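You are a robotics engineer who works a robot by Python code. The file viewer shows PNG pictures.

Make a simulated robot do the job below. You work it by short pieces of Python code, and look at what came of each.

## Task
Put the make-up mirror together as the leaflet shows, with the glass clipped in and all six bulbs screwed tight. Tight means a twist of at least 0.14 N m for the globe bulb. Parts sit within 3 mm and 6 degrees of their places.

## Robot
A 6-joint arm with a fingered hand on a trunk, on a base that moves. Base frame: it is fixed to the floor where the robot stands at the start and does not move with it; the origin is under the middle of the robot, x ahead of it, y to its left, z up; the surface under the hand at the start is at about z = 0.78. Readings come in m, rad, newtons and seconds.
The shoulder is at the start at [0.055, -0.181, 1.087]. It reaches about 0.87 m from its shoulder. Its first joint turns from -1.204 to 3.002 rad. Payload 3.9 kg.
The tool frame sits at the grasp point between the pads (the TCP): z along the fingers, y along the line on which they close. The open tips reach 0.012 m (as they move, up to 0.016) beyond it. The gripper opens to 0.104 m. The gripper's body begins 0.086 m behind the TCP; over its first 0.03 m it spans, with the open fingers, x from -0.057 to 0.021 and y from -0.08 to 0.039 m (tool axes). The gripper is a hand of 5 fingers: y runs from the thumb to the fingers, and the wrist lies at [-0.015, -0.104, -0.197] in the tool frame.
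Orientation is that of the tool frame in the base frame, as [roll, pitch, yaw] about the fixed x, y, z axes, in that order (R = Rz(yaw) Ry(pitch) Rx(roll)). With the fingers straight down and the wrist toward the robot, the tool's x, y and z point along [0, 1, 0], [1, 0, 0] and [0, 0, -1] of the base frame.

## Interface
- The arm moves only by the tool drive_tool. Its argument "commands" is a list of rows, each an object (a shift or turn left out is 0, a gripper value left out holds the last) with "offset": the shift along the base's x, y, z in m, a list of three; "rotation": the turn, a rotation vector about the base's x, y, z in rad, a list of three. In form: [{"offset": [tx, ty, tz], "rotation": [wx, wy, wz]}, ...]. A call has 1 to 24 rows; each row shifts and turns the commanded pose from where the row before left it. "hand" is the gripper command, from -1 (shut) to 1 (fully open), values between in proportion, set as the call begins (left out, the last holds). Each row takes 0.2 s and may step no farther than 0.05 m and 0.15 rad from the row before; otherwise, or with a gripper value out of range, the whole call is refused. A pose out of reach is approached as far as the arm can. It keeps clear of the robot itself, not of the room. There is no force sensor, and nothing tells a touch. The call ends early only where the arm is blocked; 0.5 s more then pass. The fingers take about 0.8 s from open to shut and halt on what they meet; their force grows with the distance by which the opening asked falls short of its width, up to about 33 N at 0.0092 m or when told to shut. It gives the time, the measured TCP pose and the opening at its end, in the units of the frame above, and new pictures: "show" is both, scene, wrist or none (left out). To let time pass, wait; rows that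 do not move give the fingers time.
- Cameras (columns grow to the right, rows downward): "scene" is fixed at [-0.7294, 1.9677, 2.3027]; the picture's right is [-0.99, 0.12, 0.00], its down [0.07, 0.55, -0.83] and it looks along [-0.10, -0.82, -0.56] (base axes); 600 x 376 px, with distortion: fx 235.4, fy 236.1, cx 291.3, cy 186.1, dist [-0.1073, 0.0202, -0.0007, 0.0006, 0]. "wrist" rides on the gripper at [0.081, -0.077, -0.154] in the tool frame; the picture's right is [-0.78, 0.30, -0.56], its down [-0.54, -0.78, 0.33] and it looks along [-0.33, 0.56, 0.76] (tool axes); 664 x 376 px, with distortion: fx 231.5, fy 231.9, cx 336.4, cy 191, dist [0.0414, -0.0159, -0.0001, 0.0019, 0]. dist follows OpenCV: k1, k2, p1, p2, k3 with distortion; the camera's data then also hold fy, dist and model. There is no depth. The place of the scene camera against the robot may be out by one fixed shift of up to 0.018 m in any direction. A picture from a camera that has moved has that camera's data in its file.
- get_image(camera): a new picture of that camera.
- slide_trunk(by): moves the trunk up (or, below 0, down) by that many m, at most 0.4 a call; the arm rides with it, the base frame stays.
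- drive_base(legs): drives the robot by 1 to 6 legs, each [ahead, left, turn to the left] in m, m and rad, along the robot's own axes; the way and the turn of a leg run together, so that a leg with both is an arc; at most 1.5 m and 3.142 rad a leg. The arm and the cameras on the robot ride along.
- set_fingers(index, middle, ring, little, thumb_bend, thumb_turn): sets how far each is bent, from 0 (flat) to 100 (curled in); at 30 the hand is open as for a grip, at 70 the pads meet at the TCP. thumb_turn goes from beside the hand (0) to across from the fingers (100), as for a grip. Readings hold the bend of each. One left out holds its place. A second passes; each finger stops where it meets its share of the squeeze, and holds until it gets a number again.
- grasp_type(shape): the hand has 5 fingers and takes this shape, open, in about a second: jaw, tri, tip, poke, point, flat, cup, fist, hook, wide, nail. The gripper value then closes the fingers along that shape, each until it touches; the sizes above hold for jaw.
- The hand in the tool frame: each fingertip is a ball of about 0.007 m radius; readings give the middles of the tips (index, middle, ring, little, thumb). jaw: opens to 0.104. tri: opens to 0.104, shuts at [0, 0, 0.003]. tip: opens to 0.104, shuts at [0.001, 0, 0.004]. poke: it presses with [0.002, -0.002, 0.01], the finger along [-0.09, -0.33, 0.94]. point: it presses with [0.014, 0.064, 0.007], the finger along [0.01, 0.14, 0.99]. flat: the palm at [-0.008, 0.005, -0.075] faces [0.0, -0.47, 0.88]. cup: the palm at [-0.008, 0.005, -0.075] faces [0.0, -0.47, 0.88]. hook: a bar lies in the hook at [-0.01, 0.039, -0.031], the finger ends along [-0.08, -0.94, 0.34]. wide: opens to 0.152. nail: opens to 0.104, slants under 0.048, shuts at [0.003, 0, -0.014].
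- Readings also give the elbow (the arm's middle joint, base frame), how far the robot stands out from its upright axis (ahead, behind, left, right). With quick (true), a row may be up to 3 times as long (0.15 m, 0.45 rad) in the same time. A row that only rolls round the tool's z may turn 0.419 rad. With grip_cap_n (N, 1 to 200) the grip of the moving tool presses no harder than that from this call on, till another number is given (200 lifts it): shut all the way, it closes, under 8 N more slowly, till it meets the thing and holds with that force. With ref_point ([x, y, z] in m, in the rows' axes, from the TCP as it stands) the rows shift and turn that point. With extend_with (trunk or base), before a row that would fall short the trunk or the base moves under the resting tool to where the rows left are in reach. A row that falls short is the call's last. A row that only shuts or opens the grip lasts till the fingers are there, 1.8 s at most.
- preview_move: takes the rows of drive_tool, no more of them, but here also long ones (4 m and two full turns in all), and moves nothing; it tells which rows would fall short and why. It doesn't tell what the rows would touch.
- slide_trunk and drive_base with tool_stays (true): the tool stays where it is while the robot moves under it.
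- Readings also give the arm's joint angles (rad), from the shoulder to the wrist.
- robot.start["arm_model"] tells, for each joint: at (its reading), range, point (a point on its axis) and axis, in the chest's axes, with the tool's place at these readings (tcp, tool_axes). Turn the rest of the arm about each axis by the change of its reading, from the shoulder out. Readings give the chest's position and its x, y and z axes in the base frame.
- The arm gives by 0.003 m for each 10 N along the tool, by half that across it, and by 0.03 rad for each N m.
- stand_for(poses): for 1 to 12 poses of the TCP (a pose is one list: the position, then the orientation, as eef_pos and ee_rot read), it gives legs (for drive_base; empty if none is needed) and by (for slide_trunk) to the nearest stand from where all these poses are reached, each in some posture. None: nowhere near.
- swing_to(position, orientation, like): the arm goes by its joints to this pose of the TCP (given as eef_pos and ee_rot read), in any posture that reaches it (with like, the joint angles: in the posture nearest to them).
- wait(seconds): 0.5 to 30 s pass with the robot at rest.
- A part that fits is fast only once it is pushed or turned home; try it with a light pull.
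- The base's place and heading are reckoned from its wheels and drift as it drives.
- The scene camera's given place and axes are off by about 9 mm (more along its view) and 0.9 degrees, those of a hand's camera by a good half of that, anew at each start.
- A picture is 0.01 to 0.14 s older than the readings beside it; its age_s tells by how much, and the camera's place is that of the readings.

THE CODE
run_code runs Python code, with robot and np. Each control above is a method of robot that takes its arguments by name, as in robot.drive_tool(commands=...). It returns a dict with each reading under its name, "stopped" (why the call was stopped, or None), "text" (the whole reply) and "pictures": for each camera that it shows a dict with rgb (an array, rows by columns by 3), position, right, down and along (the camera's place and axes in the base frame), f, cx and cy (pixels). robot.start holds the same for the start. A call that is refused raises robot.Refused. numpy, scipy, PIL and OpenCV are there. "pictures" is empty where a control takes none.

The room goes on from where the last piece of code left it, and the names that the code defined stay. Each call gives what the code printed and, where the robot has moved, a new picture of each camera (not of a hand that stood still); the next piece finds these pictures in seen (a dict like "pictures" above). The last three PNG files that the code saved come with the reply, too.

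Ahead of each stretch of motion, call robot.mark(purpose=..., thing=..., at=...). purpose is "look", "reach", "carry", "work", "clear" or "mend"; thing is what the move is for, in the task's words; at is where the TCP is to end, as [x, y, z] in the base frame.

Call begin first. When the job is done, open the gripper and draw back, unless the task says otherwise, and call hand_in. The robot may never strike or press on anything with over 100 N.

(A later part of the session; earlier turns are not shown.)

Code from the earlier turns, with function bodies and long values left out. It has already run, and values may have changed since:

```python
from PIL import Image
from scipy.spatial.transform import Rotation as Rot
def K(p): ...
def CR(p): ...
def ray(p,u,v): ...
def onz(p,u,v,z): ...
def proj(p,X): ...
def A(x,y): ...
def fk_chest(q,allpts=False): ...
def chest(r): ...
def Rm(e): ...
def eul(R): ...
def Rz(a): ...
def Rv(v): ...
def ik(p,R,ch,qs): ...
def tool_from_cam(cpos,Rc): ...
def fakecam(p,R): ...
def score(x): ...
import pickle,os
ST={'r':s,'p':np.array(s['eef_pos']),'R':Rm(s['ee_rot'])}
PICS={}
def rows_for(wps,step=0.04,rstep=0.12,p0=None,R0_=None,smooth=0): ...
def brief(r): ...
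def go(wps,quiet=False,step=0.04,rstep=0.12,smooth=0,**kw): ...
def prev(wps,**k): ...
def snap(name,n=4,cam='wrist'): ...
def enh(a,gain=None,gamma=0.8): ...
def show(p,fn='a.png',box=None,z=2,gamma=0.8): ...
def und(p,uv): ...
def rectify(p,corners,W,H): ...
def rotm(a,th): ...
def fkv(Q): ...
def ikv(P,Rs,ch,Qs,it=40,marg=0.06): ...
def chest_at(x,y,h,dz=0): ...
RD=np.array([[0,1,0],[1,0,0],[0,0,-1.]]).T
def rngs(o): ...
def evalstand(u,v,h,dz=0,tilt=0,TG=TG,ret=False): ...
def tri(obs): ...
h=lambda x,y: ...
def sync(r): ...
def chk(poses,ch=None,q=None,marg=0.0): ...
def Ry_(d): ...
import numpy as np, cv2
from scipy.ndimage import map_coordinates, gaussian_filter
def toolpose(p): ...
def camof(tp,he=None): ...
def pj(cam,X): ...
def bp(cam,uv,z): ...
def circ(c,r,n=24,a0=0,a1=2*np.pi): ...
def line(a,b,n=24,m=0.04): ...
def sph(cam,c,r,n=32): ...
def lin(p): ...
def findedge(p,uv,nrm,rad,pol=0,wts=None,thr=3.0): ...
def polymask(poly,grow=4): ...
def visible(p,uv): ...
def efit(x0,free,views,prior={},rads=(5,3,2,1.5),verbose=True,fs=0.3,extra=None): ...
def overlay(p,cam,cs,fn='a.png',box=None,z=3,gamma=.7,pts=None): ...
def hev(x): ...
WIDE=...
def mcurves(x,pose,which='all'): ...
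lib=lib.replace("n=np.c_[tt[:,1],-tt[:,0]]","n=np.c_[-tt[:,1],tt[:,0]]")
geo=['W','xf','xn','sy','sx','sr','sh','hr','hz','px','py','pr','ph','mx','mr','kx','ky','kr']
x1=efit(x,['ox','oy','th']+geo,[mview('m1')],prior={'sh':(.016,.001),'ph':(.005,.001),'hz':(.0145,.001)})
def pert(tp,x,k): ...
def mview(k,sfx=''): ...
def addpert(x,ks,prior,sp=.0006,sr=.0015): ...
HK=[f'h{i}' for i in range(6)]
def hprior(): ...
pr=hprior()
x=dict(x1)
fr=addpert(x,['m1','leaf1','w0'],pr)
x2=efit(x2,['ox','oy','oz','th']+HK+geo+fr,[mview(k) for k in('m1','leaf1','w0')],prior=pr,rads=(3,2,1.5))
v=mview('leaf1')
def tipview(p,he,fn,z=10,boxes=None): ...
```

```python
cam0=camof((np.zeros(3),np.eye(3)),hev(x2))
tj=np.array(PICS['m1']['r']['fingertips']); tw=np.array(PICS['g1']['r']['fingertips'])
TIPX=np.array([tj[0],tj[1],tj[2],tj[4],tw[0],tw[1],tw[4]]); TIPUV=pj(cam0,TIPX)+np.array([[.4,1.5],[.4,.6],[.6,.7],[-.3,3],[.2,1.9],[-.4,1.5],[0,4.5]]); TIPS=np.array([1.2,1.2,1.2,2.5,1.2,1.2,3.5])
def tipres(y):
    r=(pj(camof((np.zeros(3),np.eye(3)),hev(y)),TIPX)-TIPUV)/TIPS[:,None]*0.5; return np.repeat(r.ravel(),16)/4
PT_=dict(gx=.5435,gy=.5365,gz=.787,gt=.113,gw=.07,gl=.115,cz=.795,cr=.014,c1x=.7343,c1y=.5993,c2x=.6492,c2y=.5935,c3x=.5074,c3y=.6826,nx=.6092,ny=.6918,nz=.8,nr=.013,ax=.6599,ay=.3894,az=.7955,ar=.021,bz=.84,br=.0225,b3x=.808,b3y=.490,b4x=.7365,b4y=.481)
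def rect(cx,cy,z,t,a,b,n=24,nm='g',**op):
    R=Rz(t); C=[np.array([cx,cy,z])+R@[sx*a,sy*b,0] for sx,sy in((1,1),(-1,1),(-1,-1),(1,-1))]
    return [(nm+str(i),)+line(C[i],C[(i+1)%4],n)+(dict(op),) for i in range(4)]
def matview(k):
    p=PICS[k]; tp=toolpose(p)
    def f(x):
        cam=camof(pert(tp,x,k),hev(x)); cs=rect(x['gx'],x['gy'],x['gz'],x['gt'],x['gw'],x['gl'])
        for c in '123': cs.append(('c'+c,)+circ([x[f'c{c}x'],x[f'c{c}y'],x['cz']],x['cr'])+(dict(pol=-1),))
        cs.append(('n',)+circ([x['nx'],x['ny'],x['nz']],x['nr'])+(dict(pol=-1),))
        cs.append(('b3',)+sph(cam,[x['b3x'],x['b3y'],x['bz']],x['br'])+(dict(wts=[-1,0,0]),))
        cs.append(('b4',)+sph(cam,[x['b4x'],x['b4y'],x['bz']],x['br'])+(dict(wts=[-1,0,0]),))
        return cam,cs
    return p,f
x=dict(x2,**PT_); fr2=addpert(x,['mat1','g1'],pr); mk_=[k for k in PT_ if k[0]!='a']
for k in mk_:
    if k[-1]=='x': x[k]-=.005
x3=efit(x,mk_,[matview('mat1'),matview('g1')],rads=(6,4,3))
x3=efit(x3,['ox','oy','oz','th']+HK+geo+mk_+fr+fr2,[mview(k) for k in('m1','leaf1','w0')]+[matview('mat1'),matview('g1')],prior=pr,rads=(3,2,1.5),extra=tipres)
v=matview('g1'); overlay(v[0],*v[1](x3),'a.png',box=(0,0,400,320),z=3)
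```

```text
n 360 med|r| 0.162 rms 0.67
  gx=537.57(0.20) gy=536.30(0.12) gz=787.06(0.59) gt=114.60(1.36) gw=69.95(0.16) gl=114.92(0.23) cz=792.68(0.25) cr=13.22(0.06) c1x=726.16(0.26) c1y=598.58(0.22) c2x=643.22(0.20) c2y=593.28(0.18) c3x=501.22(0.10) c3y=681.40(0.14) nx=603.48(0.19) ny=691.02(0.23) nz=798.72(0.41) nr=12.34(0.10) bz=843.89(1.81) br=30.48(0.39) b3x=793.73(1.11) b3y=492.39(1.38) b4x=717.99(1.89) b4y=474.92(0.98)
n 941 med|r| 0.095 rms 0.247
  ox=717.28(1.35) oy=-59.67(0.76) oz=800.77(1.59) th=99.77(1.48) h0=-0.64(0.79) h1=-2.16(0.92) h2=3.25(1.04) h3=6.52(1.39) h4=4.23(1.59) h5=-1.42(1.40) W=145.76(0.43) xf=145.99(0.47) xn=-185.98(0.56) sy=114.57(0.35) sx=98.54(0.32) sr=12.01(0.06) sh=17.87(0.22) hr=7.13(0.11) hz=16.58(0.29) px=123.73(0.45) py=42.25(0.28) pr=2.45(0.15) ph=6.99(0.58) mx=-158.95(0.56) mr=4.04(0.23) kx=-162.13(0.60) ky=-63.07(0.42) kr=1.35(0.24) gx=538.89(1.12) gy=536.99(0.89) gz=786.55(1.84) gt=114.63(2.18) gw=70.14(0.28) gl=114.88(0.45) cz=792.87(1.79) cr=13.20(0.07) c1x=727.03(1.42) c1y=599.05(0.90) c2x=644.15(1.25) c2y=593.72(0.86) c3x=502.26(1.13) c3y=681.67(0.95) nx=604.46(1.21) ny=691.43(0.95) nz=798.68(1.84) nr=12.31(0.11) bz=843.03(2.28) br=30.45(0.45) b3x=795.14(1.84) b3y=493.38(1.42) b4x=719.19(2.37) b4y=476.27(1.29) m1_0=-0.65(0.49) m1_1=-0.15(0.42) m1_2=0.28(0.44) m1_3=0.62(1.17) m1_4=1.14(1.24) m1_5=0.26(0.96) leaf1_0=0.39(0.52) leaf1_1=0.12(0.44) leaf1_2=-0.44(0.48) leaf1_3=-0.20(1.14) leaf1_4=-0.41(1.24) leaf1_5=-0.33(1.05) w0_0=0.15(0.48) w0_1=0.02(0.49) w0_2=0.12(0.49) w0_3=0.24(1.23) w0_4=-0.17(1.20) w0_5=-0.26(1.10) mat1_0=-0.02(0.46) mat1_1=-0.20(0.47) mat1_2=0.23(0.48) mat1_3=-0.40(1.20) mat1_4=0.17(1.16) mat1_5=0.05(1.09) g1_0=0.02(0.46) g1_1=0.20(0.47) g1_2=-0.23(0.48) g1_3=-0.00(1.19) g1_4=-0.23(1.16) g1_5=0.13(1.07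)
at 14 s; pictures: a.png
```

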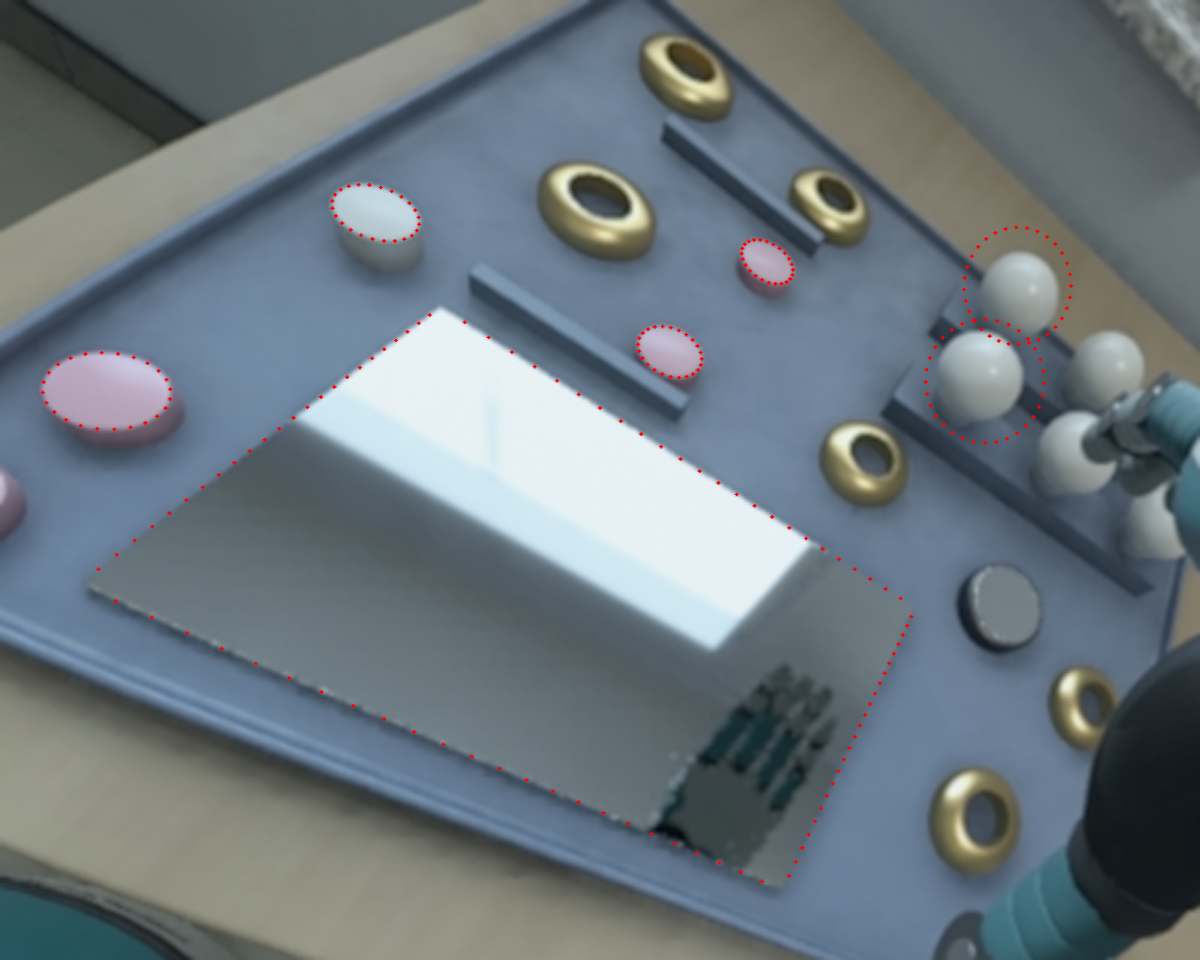

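```python
HE=hev(x3)
def foot(cam,c,r,n=14,half=1.2):
    a=np.arctan2(cam[0][1]-c[1],cam[0][0]-c[0]); return circ(c,r,n,a-half,a+half)
p=PICS['g1']; cam=camof(pert(toolpose(p),x3,'g1'))
def f(x):
    cs=[('c'+c,)+foot(cam,[x3[f'c{c}x'],x3[f'c{c}y'],x['fz']],x['fr'])+(dict(wts=[-1,0,1]),) for c in '123']
    cs.append(('n',)+foot(cam,[x3['nx'],x3['ny'],x['fn']],x['nr2'])+(dict(wts=[-1,0,1],thr=1.5),))
    return cam,cs
y=efit(dict(fz=.784,fr=.0135,fn=.783,nr2=.0125),['fz','fr','fn'],[(p,f)],rads=(3,2,2))
overlay(p,*f(y),'a.png',box=(0,50,180,170),z=7)
# profile across the near edge of the glass
R=Rz(x3['gt']); c=np.array([x3['gx'],x3['gy'],0])
for z in (x3['gz'],):
    ss=np.arange(-.125,-.06,.001); prof=0
    for t in np.linspace(0,.1,40):
        uv=pj(cam,c+np.c_[ss,0*ss+t,0*ss+z]@R.T); prof=prof+np.stack([map_coordinates(p['rgb'][...,k],[uv[:,1],uv[:,0]],order=1) for k in range(3)],1)/40
    for a,b in zip(ss,prof): print(round(a*1000),b.round().astype(int),end='; ')
print(cam[0])
```

```text
n 48 med|r| 0.106 rms 0.433
  fz=781.80(0.90) fr=13.88(0.48) fn=780.42(0.32)
-125 [110 111  94]; -124 [109 110  94]; -123 [109 110  94]; -122 [112 113  97]; -121 [111 112  96]; -120 [111 112  96]; -119 [114 115  99]; -118 [114 115  98]; -117 [113 114  98]; -116 [116 117 101]; -115 [115 116 100]; -114 [115 116 100]; -113 [117 118 102]; -112 [116 117 101]; -111 [115 117 101]; -110 [118 119 103]; -109 [116 117 102]; -108 [115 116 100]; -107 [113 114  99]; -106 [110 112  97]; -105 [108 109  95]; -104 [105 107  93]; -103 [102 103  90]; -102 [98 99 87]; -101 [92 93 82]; -100 [84 86 75]; -99 [77 79 69]; -98 [69 71 62]; -97 [62 64 56]; -96 [57 59 52]; -95 [50 52 47]; -94 [42 44 40]; -93 [37 39 35]; -92 [33 36 35]; -91 [33 40 45]; -90 [44 58 73]; -89 [ 66  87 112]; -88 [ 86 112 144]; -87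 [ 83 111 145]; -86 [ 71  98 133]; -85 [ 77 105 139]; -84 [ 87 115 148]; -83 [ 83 111 143]; -82 [ 76 102 134]; -81 [ 75  99 131]; -80 [ 74  98 129]; -79 [ 72  96 126]; -78 [ 71  94 124]; -77 [ 70  93 122]; -76 [ 69  91 120]; -75 [ 67  88 116]; -74 [ 62  82 107]; -73 [53 70 92]; -72 [44 59 77]; -71 [43 57 70]; -70 [67 81 91]; -69 [ 85 100 108]; -68 [ 84  99 107]; -67 [ 83  98 106]; -66 [ 82  97 105]; -65 [ 82  96 104]; -64 [ 81  96 104]; -63 [ 81  95 103]; -62 [ 80  95 103]; -61 [ 80  94 102]; [0.4436 0.5011 1.0936]
at 14 s; pictures: a.png
```

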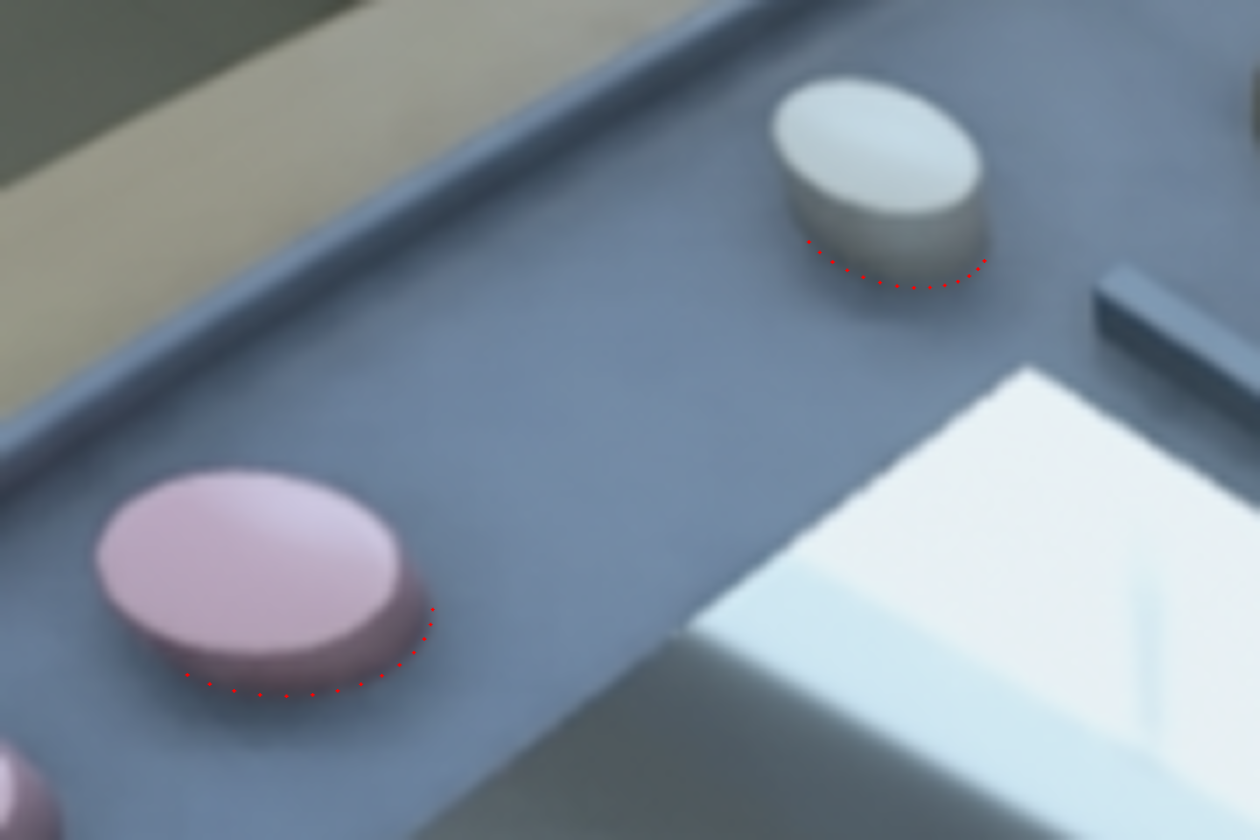

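```python
def snap(name,n=4,cam='wrist',mask=None):
    ims=[];last=None
    for i in range(n+8):
        p=robot.get_image(camera=cam)['pictures'][cam]
        if last is not None and np.abs(p['position']-last).max()>1.5e-4: ims=[]
        last=p['position']; ims.append(p['rgb'].astype(np.float32))
        if len(ims)>=n and i>=n: break
    p=dict(p); p['rgb']=np.mean(ims,0); p['r']={k:v for k,v in ST['r'].items() if k!='pictures'}; p['name']=name; PICS[name]=p
    if mask is not None: p['mask']=mask
    if cam=='wrist':
        t,R=toolpose(p); print(name,len(ims),'tcp',t,'err mm',(t-ST['p'])*1000,'rot err',Rot.from_matrix(R@ST['R'].T).as_rotvec())
    pickle.dump({k:v for k,v in p.items() if k!='lin'},open(f'pic_{name}.pkl','wb')); return p
# commanded pose = pose at rest
ST['p'],ST['R']=toolpose(PICS['g1'])
Rg=Rz(x3['gt'])@RD; gc=np.array([x3['gx'],x3['gy'],0])+0.004*Rg[:,0]
r=go([(gc+[0,0,.83],Rg),(gc+[0,0,.80],Rg,.015)],hand=0.92); print(r['fingertips'],r['bend'])
p=snap('g2',mask=WIDE)
cam=camof(toolpose(p)); t,R=toolpose(p); tips=t+np.array(r['fingertips'])@R.T; print(tips)
overlay(p,cam,rect(x3['gx'],x3['gy'],x3['gz'],x3['gt'],.07,.115,60)+[('t',)+sph(cam,a,.007,20) for a in tips[[0,4]]],z=2)
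```

```text
t 16.1 pos [0.5405, 0.542, 0.8029] rot [-3.139, 0.004, 1.687] gap 0.1457 q [0.225, -0.031, 0.0, 1.859, -0.031, -1.389, -0.01] stopped None
  err mm [2.0682 1.0359 2.9   ] rad [-0.0043  0.0021  0.0016]
[[0.0057, 0.0789, -0.0111], [-0.0114, 0.08, -0.0104], [-0.0274, 0.0809, -0.0135], [-0.0445, 0.0741, -0.0322], [-0.0002, -0.0801, -0.012]] [17.0, 18.0, 15.0, 5.0, 0.0, 100.0]
g2 5 tcp [0.5405 0.5424 0.8029] err mm [2.1083 1.4008 2.8523] rot err [0.0015 0.0023 0.0016]
[[0.6183 0.5572 0.8138]
 [0.6213 0.5403 0.8131]
 [0.6241 0.5245 0.8161]
 [0.6194 0.5067 0.8348]
 [0.461  0.5329 0.815 ]]
at 16 s; pictures: scene, wrist, a.png
```

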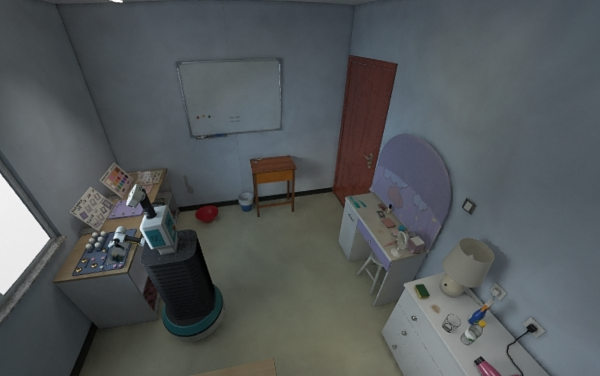

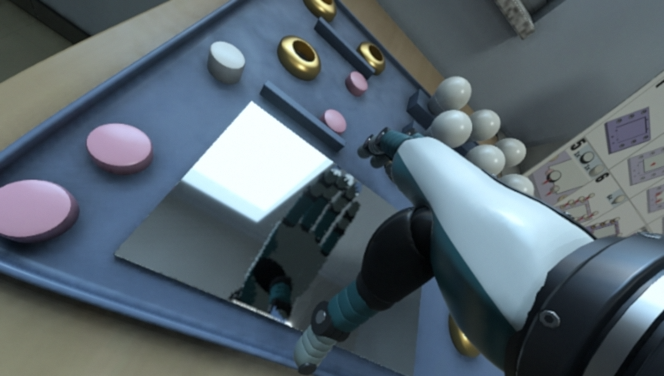

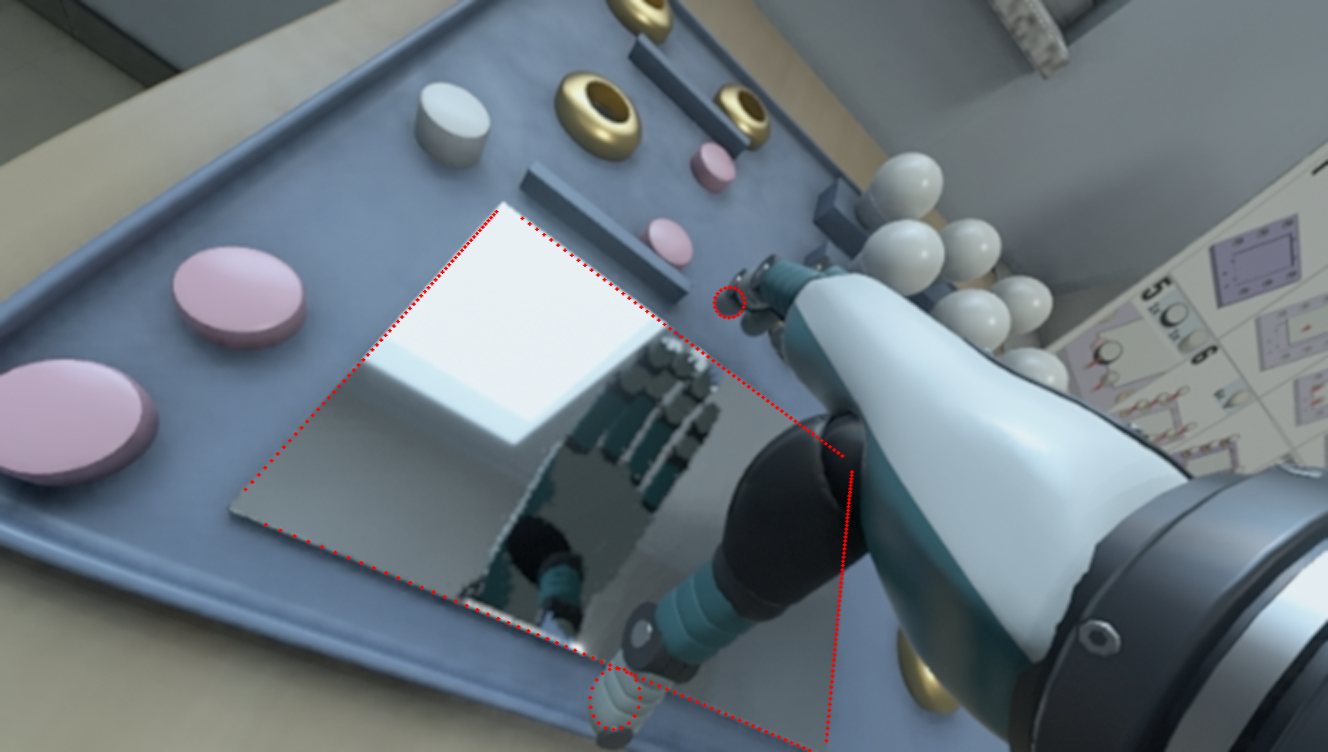

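```python
def matview(k):
    p=PICS[k]; tp=toolpose(p)
    def f(x):
        cam=camof(pert(tp,x,k),hev(x)); cs=rect(x['gx'],x['gy'],x['gz'],x['gt'],x['gw'],x['gl'])
        if k=='g2': cs=[cs[0],cs[3]]+[cs[1][:3]+(dict(pol=-1),)]
        for c in '123': cs.append(('c'+c,)+circ([x[f'c{c}x'],x[f'c{c}y'],x['cz']],x['cr'])+(dict(pol=-1),))
        cs.append(('n',)+circ([x['nx'],x['ny'],x['nz']],x['nr'])+(dict(pol=-1),))
        if k!='g2':
            cs.append(('b3',)+sph(cam,[x['b3x'],x['b3y'],x['bz']],x['br'])+(dict(wts=[-1,0,0],w=.5),))
            cs.append(('b4',)+sph(cam,[x['b4x'],x['b4y'],x['bz']],x['br'])+(dict(wts=[-1,0,0],w=.5),))
        return cam,cs
    return p,f
x=dict(x3,br=.0215,bz=.838,b3x=.801,b3y=.490,b4x=.729,b4y=.481); fr2=addpert(x,['mat1','g1','g2'],pr)
x=efit(x,['br','bz','b3x','b3y','b4x','b4y'],[matview('mat1'),matview('g1')],rads=(3,2,2))
x4=efit(x,['ox','oy','oz','th']+HK+geo+mk_+fr+fr2,[mview(k) for k in('m1','leaf1','w0')]+[matview(k) for k in('mat1','g1','g2')],prior=pr,rads=(3,2,1.5),extra=tipres)
v=matview('g1'); overlay(v[0],*v[1](x4),'a.png',box=(280,60,420,200),z=5)
show(PICS['g2'],'b.png',box=(90,220,350,376),z=5,gamma=.6)
```

```text
n 335 med|r| 0.087 rms 0.325
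  br=220.98(15.27) bz=-982.40(155.66) b3x=1636.14(77.47) b3y=-234.05(51.46) b4x=2724.17(177.86) b4y=325.24(14.50)
n 1103 med|r| 0.1 rms 0.243
  ox=716.84(1.34) oy=-59.52(0.75) oz=801.15(1.57) th=99.88(1.49) h0=-0.72(0.78) h1=-2.08(0.92) h2=2.90(1.03) h3=7.88(1.18) h4=5.15(1.37) h5=-1.55(1.39) W=145.72(0.42) xf=145.82(0.46) xn=-185.90(0.56) sy=114.53(0.35) sx=98.46(0.32) sr=12.00(0.06) sh=17.86(0.22) hr=7.13(0.10) hz=16.57(0.29) px=123.66(0.45) py=42.23(0.28) pr=2.45(0.15) ph=6.91(0.58) mx=-158.86(0.56) mr=4.06(0.23) kx=-162.03(0.60) ky=-63.10(0.42) kr=1.34(0.24) gx=538.38(1.05) gy=537.49(0.80) gz=788.08(1.41) gt=114.29(1.82) gw=69.86(0.22) gl=114.58(0.33) cz=794.87(1.36) cr=13.12(0.05) c1x=725.68(1.24) c1y=599.31(0.80) c2x=643.13(1.13) c2y=593.89(0.77) c3x=501.67(1.04) c3y=681.52(0.81) nx=603.63(1.12) ny=691.34(0.81) nz=800.61(1.40) nr=12.20(0.08) bz=-1007.60(86.76) br=254.43(11.56) b3x=1608.37(43.84) b3y=-241.42(32.48) b4x=2757.67(88.53) b4y=294.18(18.28) m1_0=-0.71(0.50) m1_1=-0.16(0.43) m1_2=0.30(0.44) m1_3=0.40(1.10) m1_4=0.58(1.08) m1_5=0.44(0.98) leaf1_0=0.42(0.54) leaf1_1=0.13(0.44) leaf1_2=-0.47(0.49) leaf1_3=-0.11(1.13) leaf1_4=-0.42(1.24) leaf1_5=-0.70(1.08) w0_0=0.16(0.48) w0_1=0.03(0.49) w0_2=0.13(0.49) w0_3=0.27(1.23) w0_4=-0.27(1.21) w0_5=-0.11(1.09) mat1_0=-0.19(0.45) mat1_1=-0.32(0.45) mat1_2=0.24(0.48) mat1_3=-0.52(1.17) mat1_4=0.47(1.15) mat1_5=0.02(1.02) g1_0=0.10(0.37) g1_1=0.49(0.44) g1_2=0.13(0.39) g1_3=0.57(1.15) g1_4=-0.93(1.21) g1_5=0.51(0.95) g2_0=0.08(0.37) g2_1=-0.12(0.38) g2_2=-0.41(0.50) g2_3=-0.23(1.18) g2_4=1.24(1.37) g2_5=-0.33(0.95)
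at 16 s; pictures: a.png, b.png
```

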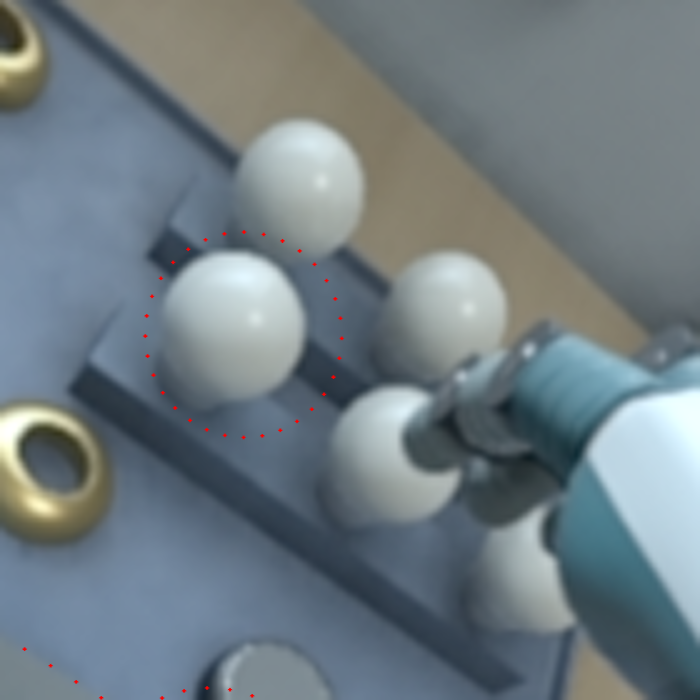

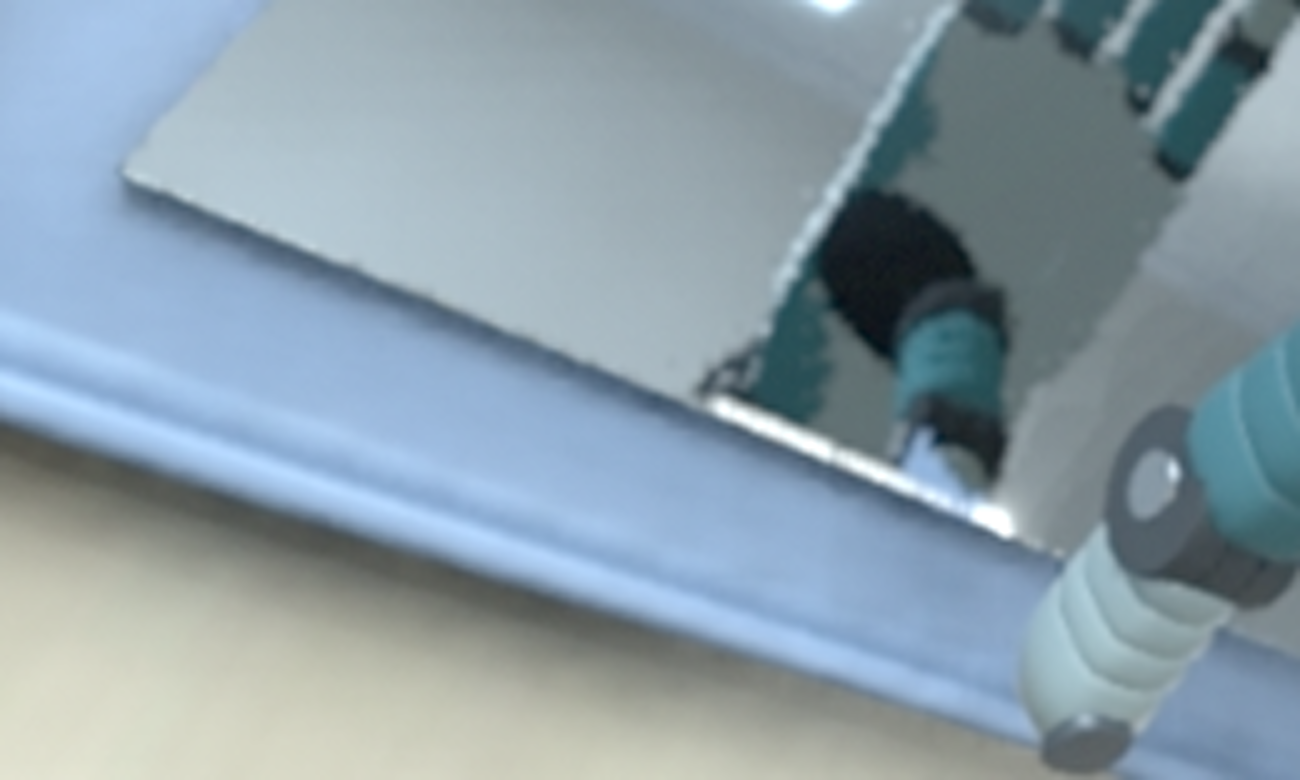

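```python
HE=hev(x4)
def here(p=None):
    if p is None: p=robot.get_image(camera='wrist')['pictures']['wrist']
    ST['p'],ST['R']=toolpose(p); return ST['p'],ST['R']
here()
gc=np.array([x4['gx'],x4['gy'],0])+0.004*Rg[:,0]+0.001*Rg[:,1]
r=go([(gc+[0,0,.79],Rg,.008),(gc+[0,0,.781],Rg,.003)]); print(r['fingertips'],r['bend'])
p=snap('g3',mask=WIDE)
cam=camof(toolpose(p)); t,R=toolpose(p); tips=t+np.array(r['fingertips'])@R.T; print(tips)
overlay(p,cam,rect(x4['gx'],x4['gy'],x4['gz'],x4['gt'],.07,.115,60)+[('t',)+sph(cam,a,.007,20) for a in tips[[0,4]]],box=(220,100,420,376),z=4)
```

```text
t 17.4 pos [0.5395, 0.5412, 0.7806] rot [-3.141, 0.004, 1.687] gap 0.1461 q [0.204, -0.03, 0.0, 1.815, -0.031, -1.321, -0.009] stopped None
  err mm [ 0.5884 -0.3739 -0.4   ] rad [-0.004   0.0001  0.0016]
[[0.0057, 0.0789, -0.0111], [-0.0114, 0.08, -0.0104], [-0.0274, 0.0809, -0.0135], [-0.0445, 0.0741, -0.0335], [-0.0002, -0.0801, -0.012]] [17.0, 18.0, 15.0, 4.0, 0.0, 100.0]
g3 5 tcp [0.5417 0.543  0.7825] err mm [2.7819 1.4594 1.4512] rot err [0.0023 0.0017 0.0009]
[[0.6194 0.5578 0.7935]
 [0.6225 0.5409 0.7927]
 [0.6252 0.5251 0.7958]
 [0.6205 0.5073 0.8157]
 [0.4622 0.5336 0.7946]]
at 17 s; pictures: scene, wrist, a.png
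```

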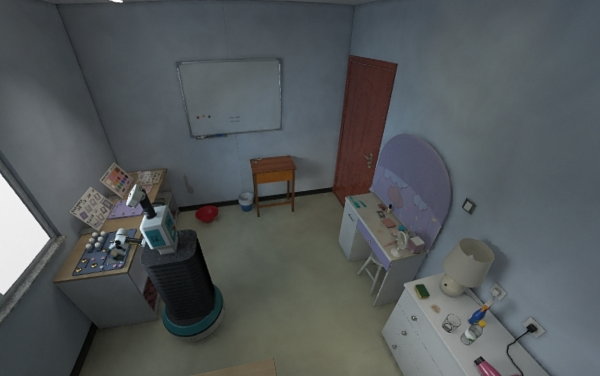

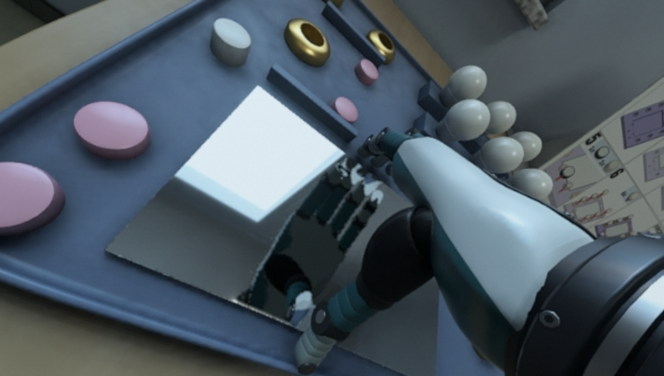

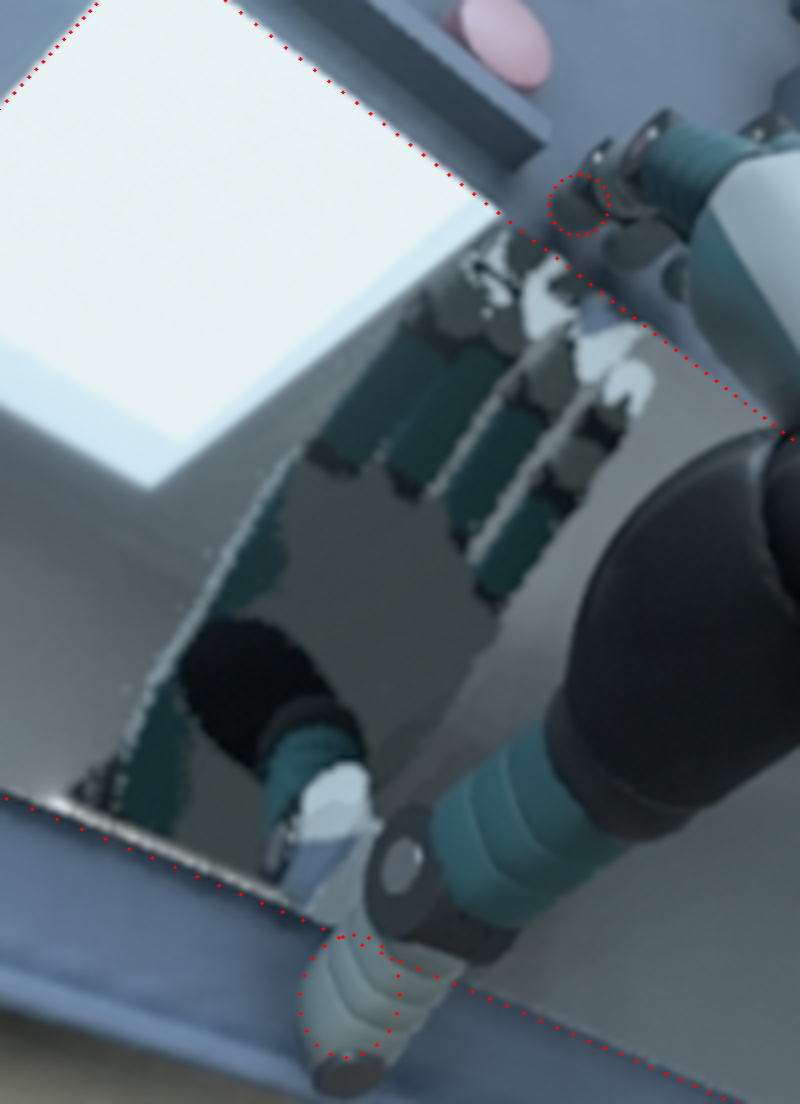

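```python
def matview2(k):
    p=PICS[k]; tp=toolpose(p)
    def f(x):
        cam=camof(pert(tp,x,k),hev(x)); cs=rect(x['gx'],x['gy'],x['gz'],x['gt'],x['gw'],x['gl'])
        if k in('g2','g3'): cs=[cs[0],cs[3]]+[cs[1][:3]+(dict(pol=-1,w=.4),)]
        for c in '123': cs.append(('c'+c,)+circ([x[f'c{c}x'],x[f'c{c}y'],x['cz']],x['cr'])+(dict(pol=-1),))
        cs.append(('n',)+circ([x['nx'],x['ny'],x['nz']],x['nr'])+(dict(pol=-1),))
        return cam,cs
    return p,f
x=dict(x4); pp={}; f3=addpert(x,['g3'],pp,.003,.004)
y=efit(x,f3,[matview2('g3')],prior=pp,rads=(4,3,2))
tp=pert(toolpose(PICS['g3']),y,'g3'); print(tp[0],eul(tp[1]))
tips=tp[0]+np.array(r['fingertips'])@tp[1].T; print((tips-[x4['gx'],x4['gy'],0])@Rz(x4['gt']))
```

```text
n 150 med|r| 0.1 rms 0.217
  g3_0=-0.57(0.11) g3_1=-0.80(0.09) g3_2=-0.22(0.28) g3_3=-1.64(1.71) g3_4=-0.68(1.48) g3_5=-0.53(0.93)
[0.5411 0.5422 0.7822] [-3.1407 -0.0008  1.6858]
[[ 0.0822  0.0102  0.7933]
 [ 0.0833 -0.0069  0.7926]
 [ 0.0842 -0.0229  0.7956]
 [ 0.0774 -0.0401  0.8156]
 [-0.0768  0.0041  0.7943]]
at 17 s; pictures: none, as the robot has not moved
```

```python
def nudge(d,rot=(0,0,0),n=1,**kw):
    d=np.array(d,float); rot=np.array(rot,float)
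    r=robot.drive_tool(commands=[{'offset':(d/n).tolist(),'rotation':(rot/n).tolist()}]*n,**kw); ST['r']=r; ST['p']=ST['p']+d; ST['R']=Rv(rot)@ST['R']; brief(r); return r
def grip(v,n=1,**kw):
    r=robot.drive_tool(commands=[{}]*n,hand=v,**kw); ST['r']=r; brief(r); print('  tips',r['fingertips'],r['bend']); return r
ST['p'],ST['R']=tp
nudge(-0.002*Rg[:,1]+[0,0,-.0018])
r=grip(0.68,n=3)
p=snap('g4',mask=WIDE); print(r['text'])
show(p,'a.png',box=(220,100,420,376),z=4,gamma=.6)
```

```text
t 18.0 pos [0.5396, 0.5394, 0.7815] rot [-3.137, 0.003, 1.687] gap 0.1454 q [0.199, -0.028, 0.0, 1.82, -0.03, -1.326, -0.009] stopped None
t 19.3 pos [0.5375, 0.539, 0.7859] rot [-3.138, 0.007, 1.685] gap 0.132 q [0.204, -0.026, 0.0, 1.827, -0.031, -1.339, -0.009] stopped None
  tips [[0.0066, 0.0694, -0.0049], [-0.0109, 0.072, -0.0052], [-0.0266, 0.0701, -0.0059], [-0.0431, 0.0632, -0.0226], [-0.0001, -0.0731, -0.0067]] [24.0, 23.0, 23.0, 22.0, 0.0, 100.0]
g4 5 tcp [0.5375 0.5404 0.7854] err mm [-1.682  -1.6461  4.9946] rot err [-0.0045  0.0025 -0.0032]
time: 19.3
eef_pos: [0.5375, 0.539, 0.7859]
ee_rot: [-3.138, 0.007, 1.685]
finger_gap: 0.132
shape: wide
bend: [24.0, 23.0, 23.0, 22.0, 0.0, 100.0]
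fingertips: [[0.0066, 0.0694, -0.0049], [-0.0109, 0.072, -0.0052], [-0.0266, 0.0701, -0.0059], [-0.0431, 0.0632, -0.0226], [-0.0001, -0.0731, -0.0067]]
joint angles: [0.204, -0.026, 0.0, 1.827, -0.031, -1.339, -0.009]
elbow: [0.1421, 0.541, 0.8924]
joints allow a turn about the tool's z of: [0.0, -1.745]
trunk travel left (down, up): [-0.319, 0.138]
robot x, y, heading: [0.0218, 0.7048, 0.121]
stands out: [0.583, 0.292, 0.284, 0.285]
chest position: [0.0009, 0.6995, 1.2155]
chest axes: [[0.9919, 0.1168, -0.0506], [-0.1169, 0.9931, 0.0013], [0.0504, 0.0046, 0.9987]]
at 19 s; pictures: scene, wrist, a.png
```

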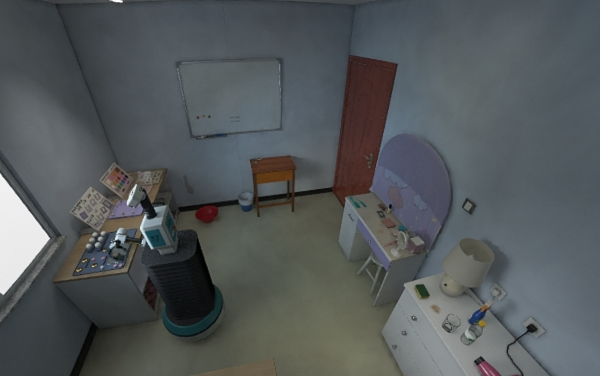

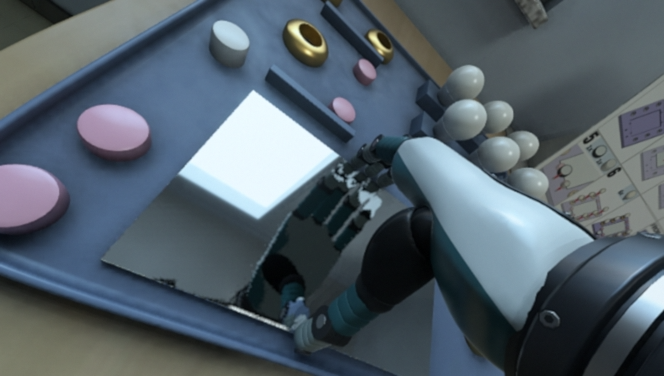

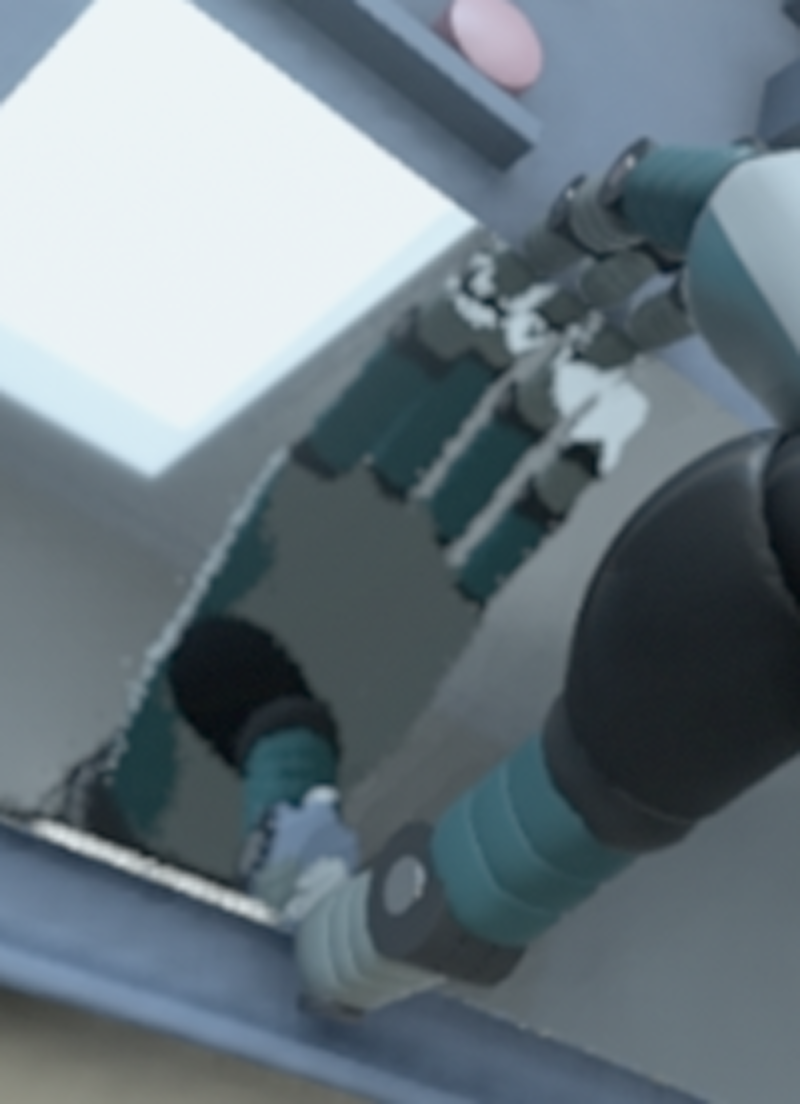

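```python
def gview(k):
    p=PICS[k]; tp=toolpose(p)
    def f(x):
        cam=camof(pert(tp,x,k),hev(x)); cs=rect(x['gx'],x['gy'],x['gz'],x['gt'],.07,.1148,40)
        cs=[cs[0],cs[1][:3]+(dict(w=.4,pol=-1),),cs[2],cs[3]]
        for c in '123': cs.append(('c'+c,)+circ([x[f'c{c}x'],x[f'c{c}y'],x['cz']],x['cr'])+(dict(pol=-1),))
        cs.append(('n',)+circ([x['nx'],x['ny'],x['nz']],x['nr'])+(dict(pol=-1),))
        return cam,cs
    return p,f
for k in ('g3','g4'):
    x=dict(x4); pp={}; f3=addpert(x,[k],pp,.002,.003)
    y=efit(x,f3,[(PICS[k],lambda x:(lambda c:(c[0],c[1][4:]))(gview(k)[1](x)))],prior=pp,rads=(5,3,2))
    y=efit(y,['gx','gy','gt'],[gview(k)],rads=(6,3,2))
    tp=pert(toolpose(PICS[k]),y,k); print(tp[0],eul(tp[1]))
    tips=tp[0]+np.array(PICS[k]['r']['fingertips'])@tp[1].T; print((tips-[y['gx'],y['gy'],0])@Rz(y['gt']))
cam,cs=gview(k)[1](y)
a=overlay(PICS[k],cam,cs+[('t',)+sph(cam,a,.007,20) for a in tips],None,box=(320,120,410,200),z=10,gamma=.5)
b=overlay(PICS[k],cam,cs+[('t',)+sph(cam,a,.007,20) for a in tips],None,box=(270,296,360,376),z=10,gamma=.5)
Image.fromarray(np.hstack([a,b])).save('a.png')
```

```text
n 96 med|r| 0.095 rms 0.18
  g3_0=-0.55(0.14) g3_1=-0.79(0.14) g3_2=-0.31(0.33) g3_3=-0.95(1.71) g3_4=-0.86(1.64) g3_5=-0.37(1.14)
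n 199 med|r| 0.139 rms 0.295
  gx=538.43(0.14) gy=537.30(0.06) gt=115.01(1.46)
[0.5411 0.5422 0.7821] [-3.1409 -0.0015  1.686 ]
[[ 0.0822  0.0103  0.7932]
 [ 0.0833 -0.0068  0.7925]
 [ 0.0842 -0.0228  0.7955]
 [ 0.0774 -0.0399  0.8155]
 [-0.0768  0.0044  0.7942]]
n 96 med|r| 0.099 rms 0.173
  g4_0=1.93(0.14) g4_1=1.10(0.16) g4_2=0.88(0.40) g4_3=1.13(1.84) g4_4=4.83(2.15) g4_5=-1.70(1.25)
n 199 med|r| 0.15 rms 0.478
  gx=533.92(0.17) gy=536.48(0.06) gt=121.25(1.62)
[0.5394 0.5415 0.7863] [-3.133   0.0018  1.6809]
[[ 0.0755  0.0101  0.7906]
 [ 0.0779 -0.0074  0.7909]
 [ 0.0759 -0.0231  0.7917]
 [ 0.0689 -0.0395  0.8084]
 [-0.067   0.005   0.7936]]
at 19 s; pictures: a.png
```

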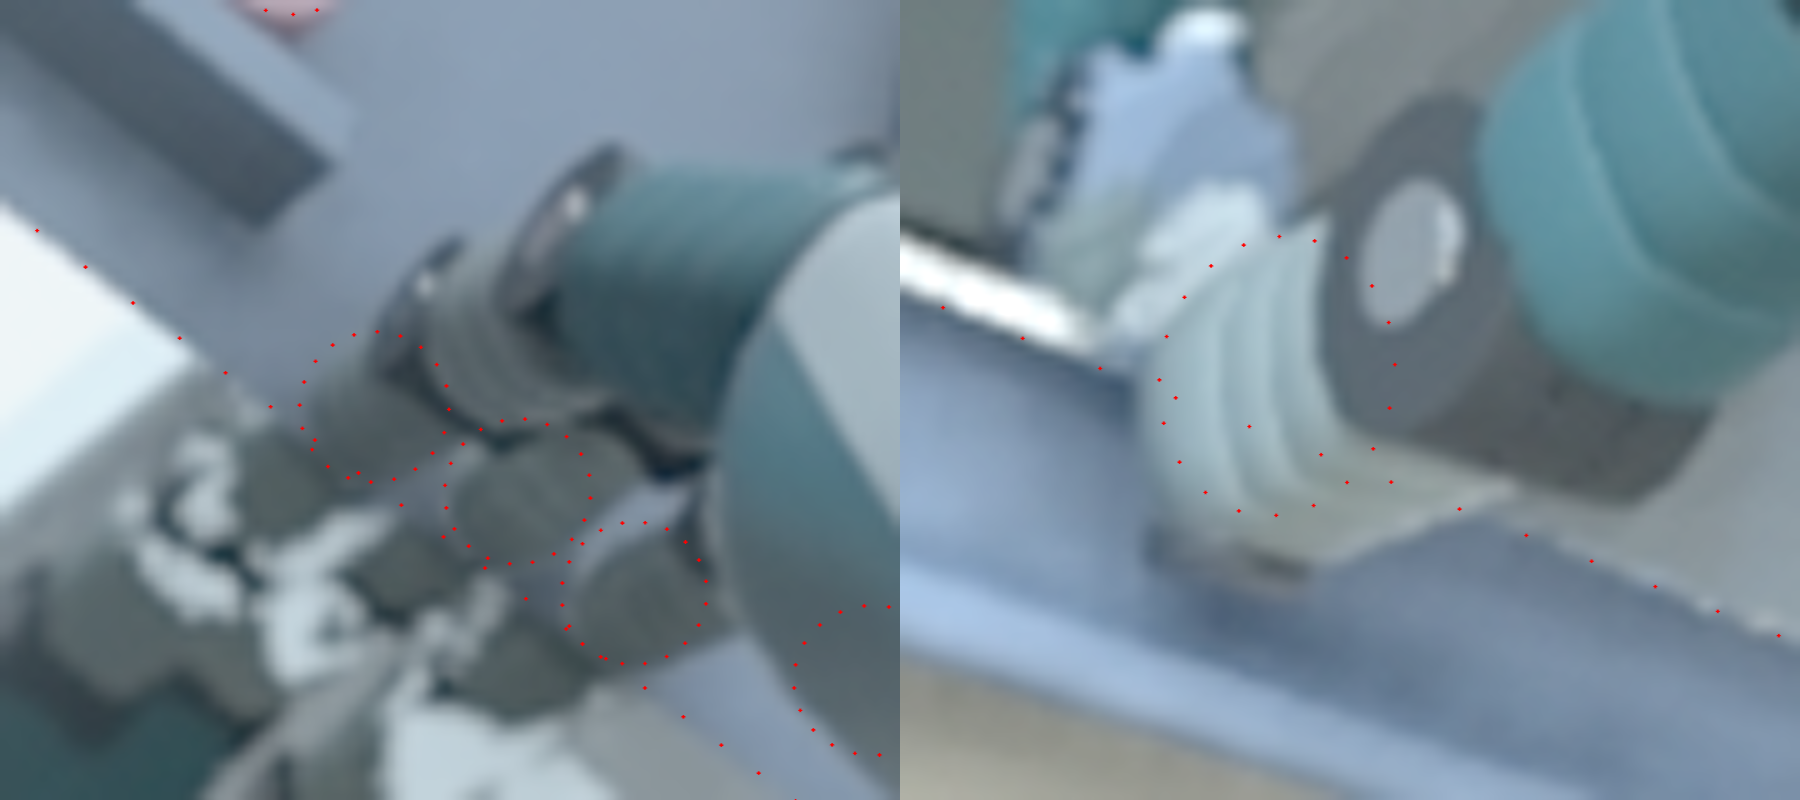

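```python
GL=dict(gx=y['gx'],gy=y['gy'],gt=y['gt'])
robot.mark(purpose='mend',thing='glass',at=[0.539,0.541,0.777])
r=nudge([0,0,.008])
r=nudge([-.0005,0,-.003],rot=-0.02*Rg[:,0]+[0,0,.004],hand=1.0)
p=snap('g5',mask=WIDE); print(r['fingertips'])
def fitg(k,pr_=(.002,.003)):
    x=dict(x4,**GL); pp={}; f3=addpert(x,[k],pp,*pr_)
    y=efit(x,f3,[(PICS[k],lambda x:(lambda c:(c[0],c[1][4:]))(gview(k)[1](x)))],prior=pp,rads=(5,3,2),verbose=False)
    y=efit(y,['gx','gy','gt'],[gview(k)],rads=(6,3,2))
    tp=pert(toolpose(PICS[k]),y,k); print(tp[0],eul(tp[1]))
    tips=tp[0]+np.array(PICS[k]['r']['fingertips'])@tp[1].T; print((tips-[y['gx'],y['gy'],0])@Rz(y['gt']))
    cam,cs=gview(k)[1](y)
    a=overlay(PICS[k],cam,cs+[('t',)+sph(cam,a,.007,20) for a in tips],None,box=(320,120,410,200),z=7,gamma=.5)
    b=overlay(PICS[k],cam,cs+[('t',)+sph(cam,a,.007,20) for a in tips],None,box=(270,296,360,376),z=7,gamma=.5)
    Image.fromarray(np.hstack([a,b])).save('a.png'); return y,tp
y,tp=fitg('g5')
```

```text
t 20.0 pos [0.5382, 0.5402, 0.7908] rot [3.141, 0.003, 1.688] gap 0.1234 q [0.204, -0.03, 0.0, 1.841, -0.031, -1.349, -0.009] stopped None
t 20.9 pos [0.5385, 0.5401, 0.7849] rot [3.125, 0.0, 1.686] gap 0.1518 q [0.187, -0.026, 0.0, 1.838, -0.026, -1.307, -0.007] stopped None
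g5 5 tcp [0.5387 0.5418 0.7834] err mm [ 0.0626 -0.2295 -2.0414] rot err [ 0.0026  0.0015 -0.004 ]
[[0.0057, 0.0838, -0.0135], [-0.0113, 0.0831, -0.013], [-0.027, 0.0833, -0.0157], [-0.0453, 0.0762, -0.0363], [-0.0012, -0.0821, -0.0145]]
n 151 med|r| 0.112 rms 0.333
  gx=534.91(0.51) gy=537.23(0.08) gt=122.23(1.51)
[0.5417 0.5424 0.7838] [ 3.1252 -0.0055  1.6823]
[[ 0.091   0.009   0.7987]
 [ 0.0901 -0.0079  0.7981]
 [ 0.0901 -0.0237  0.8007]
 [ 0.0825 -0.042   0.8211]
 [-0.0749  0.0039  0.7969]]
at 21 s; pictures: scene, wrist, a.png
```

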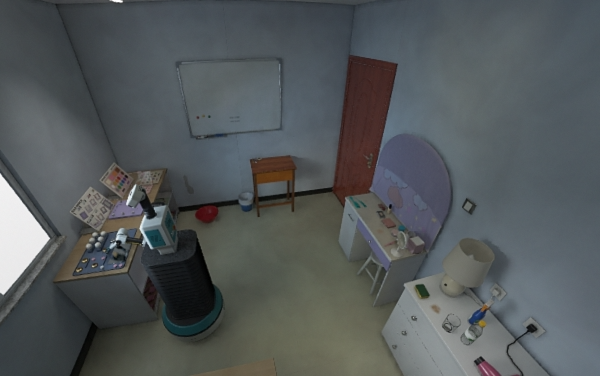

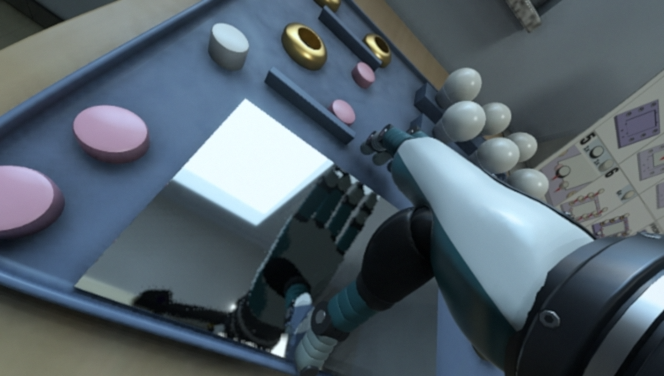

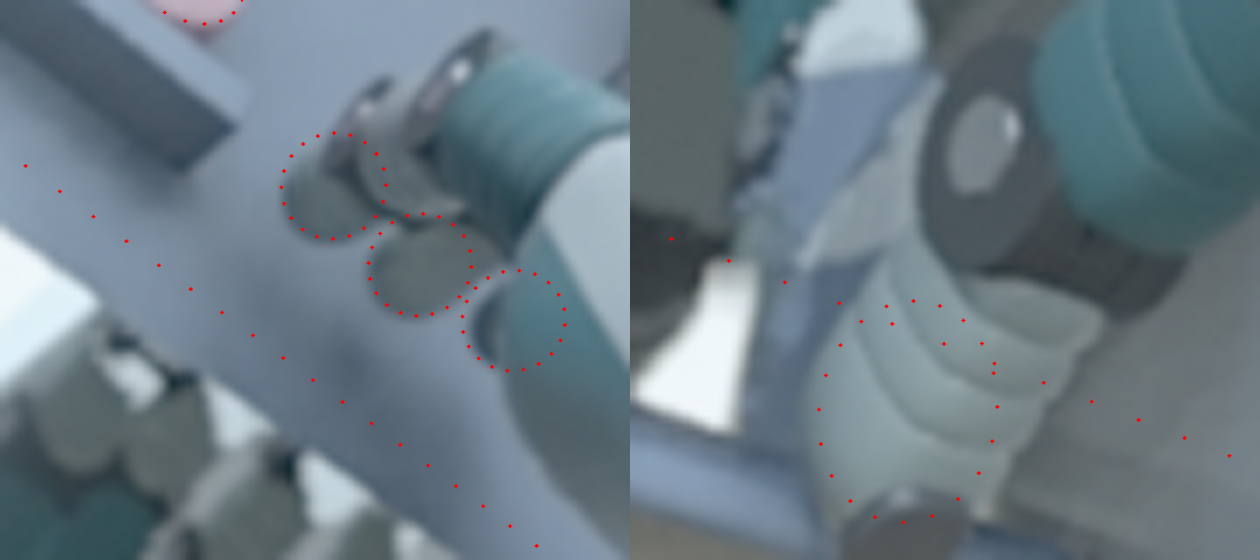

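```python
GL=dict(gx=.523,gy=.535,gt=.121)
y,tp=fitg('g5')
cam,cs=gview('g5')[1](y); overlay(PICS['g5'],cam,cs,'b.png',box=(40,80,460,376),z=3,gamma=.6)
```

```text
n 191 med|r| 0.132 rms 0.423
  gx=524.21(0.16) gy=535.90(0.06) gt=122.57(1.34)
[0.5417 0.5424 0.7838] [ 3.1252 -0.0055  1.6823]
[[ 0.1018  0.009   0.7987]
 [ 0.1009 -0.008   0.7981]
 [ 0.1009 -0.0237  0.8007]
 [ 0.0933 -0.042   0.8211]
 [-0.0642  0.004   0.7969]]
at 21 s; pictures: a.png, b.png
```

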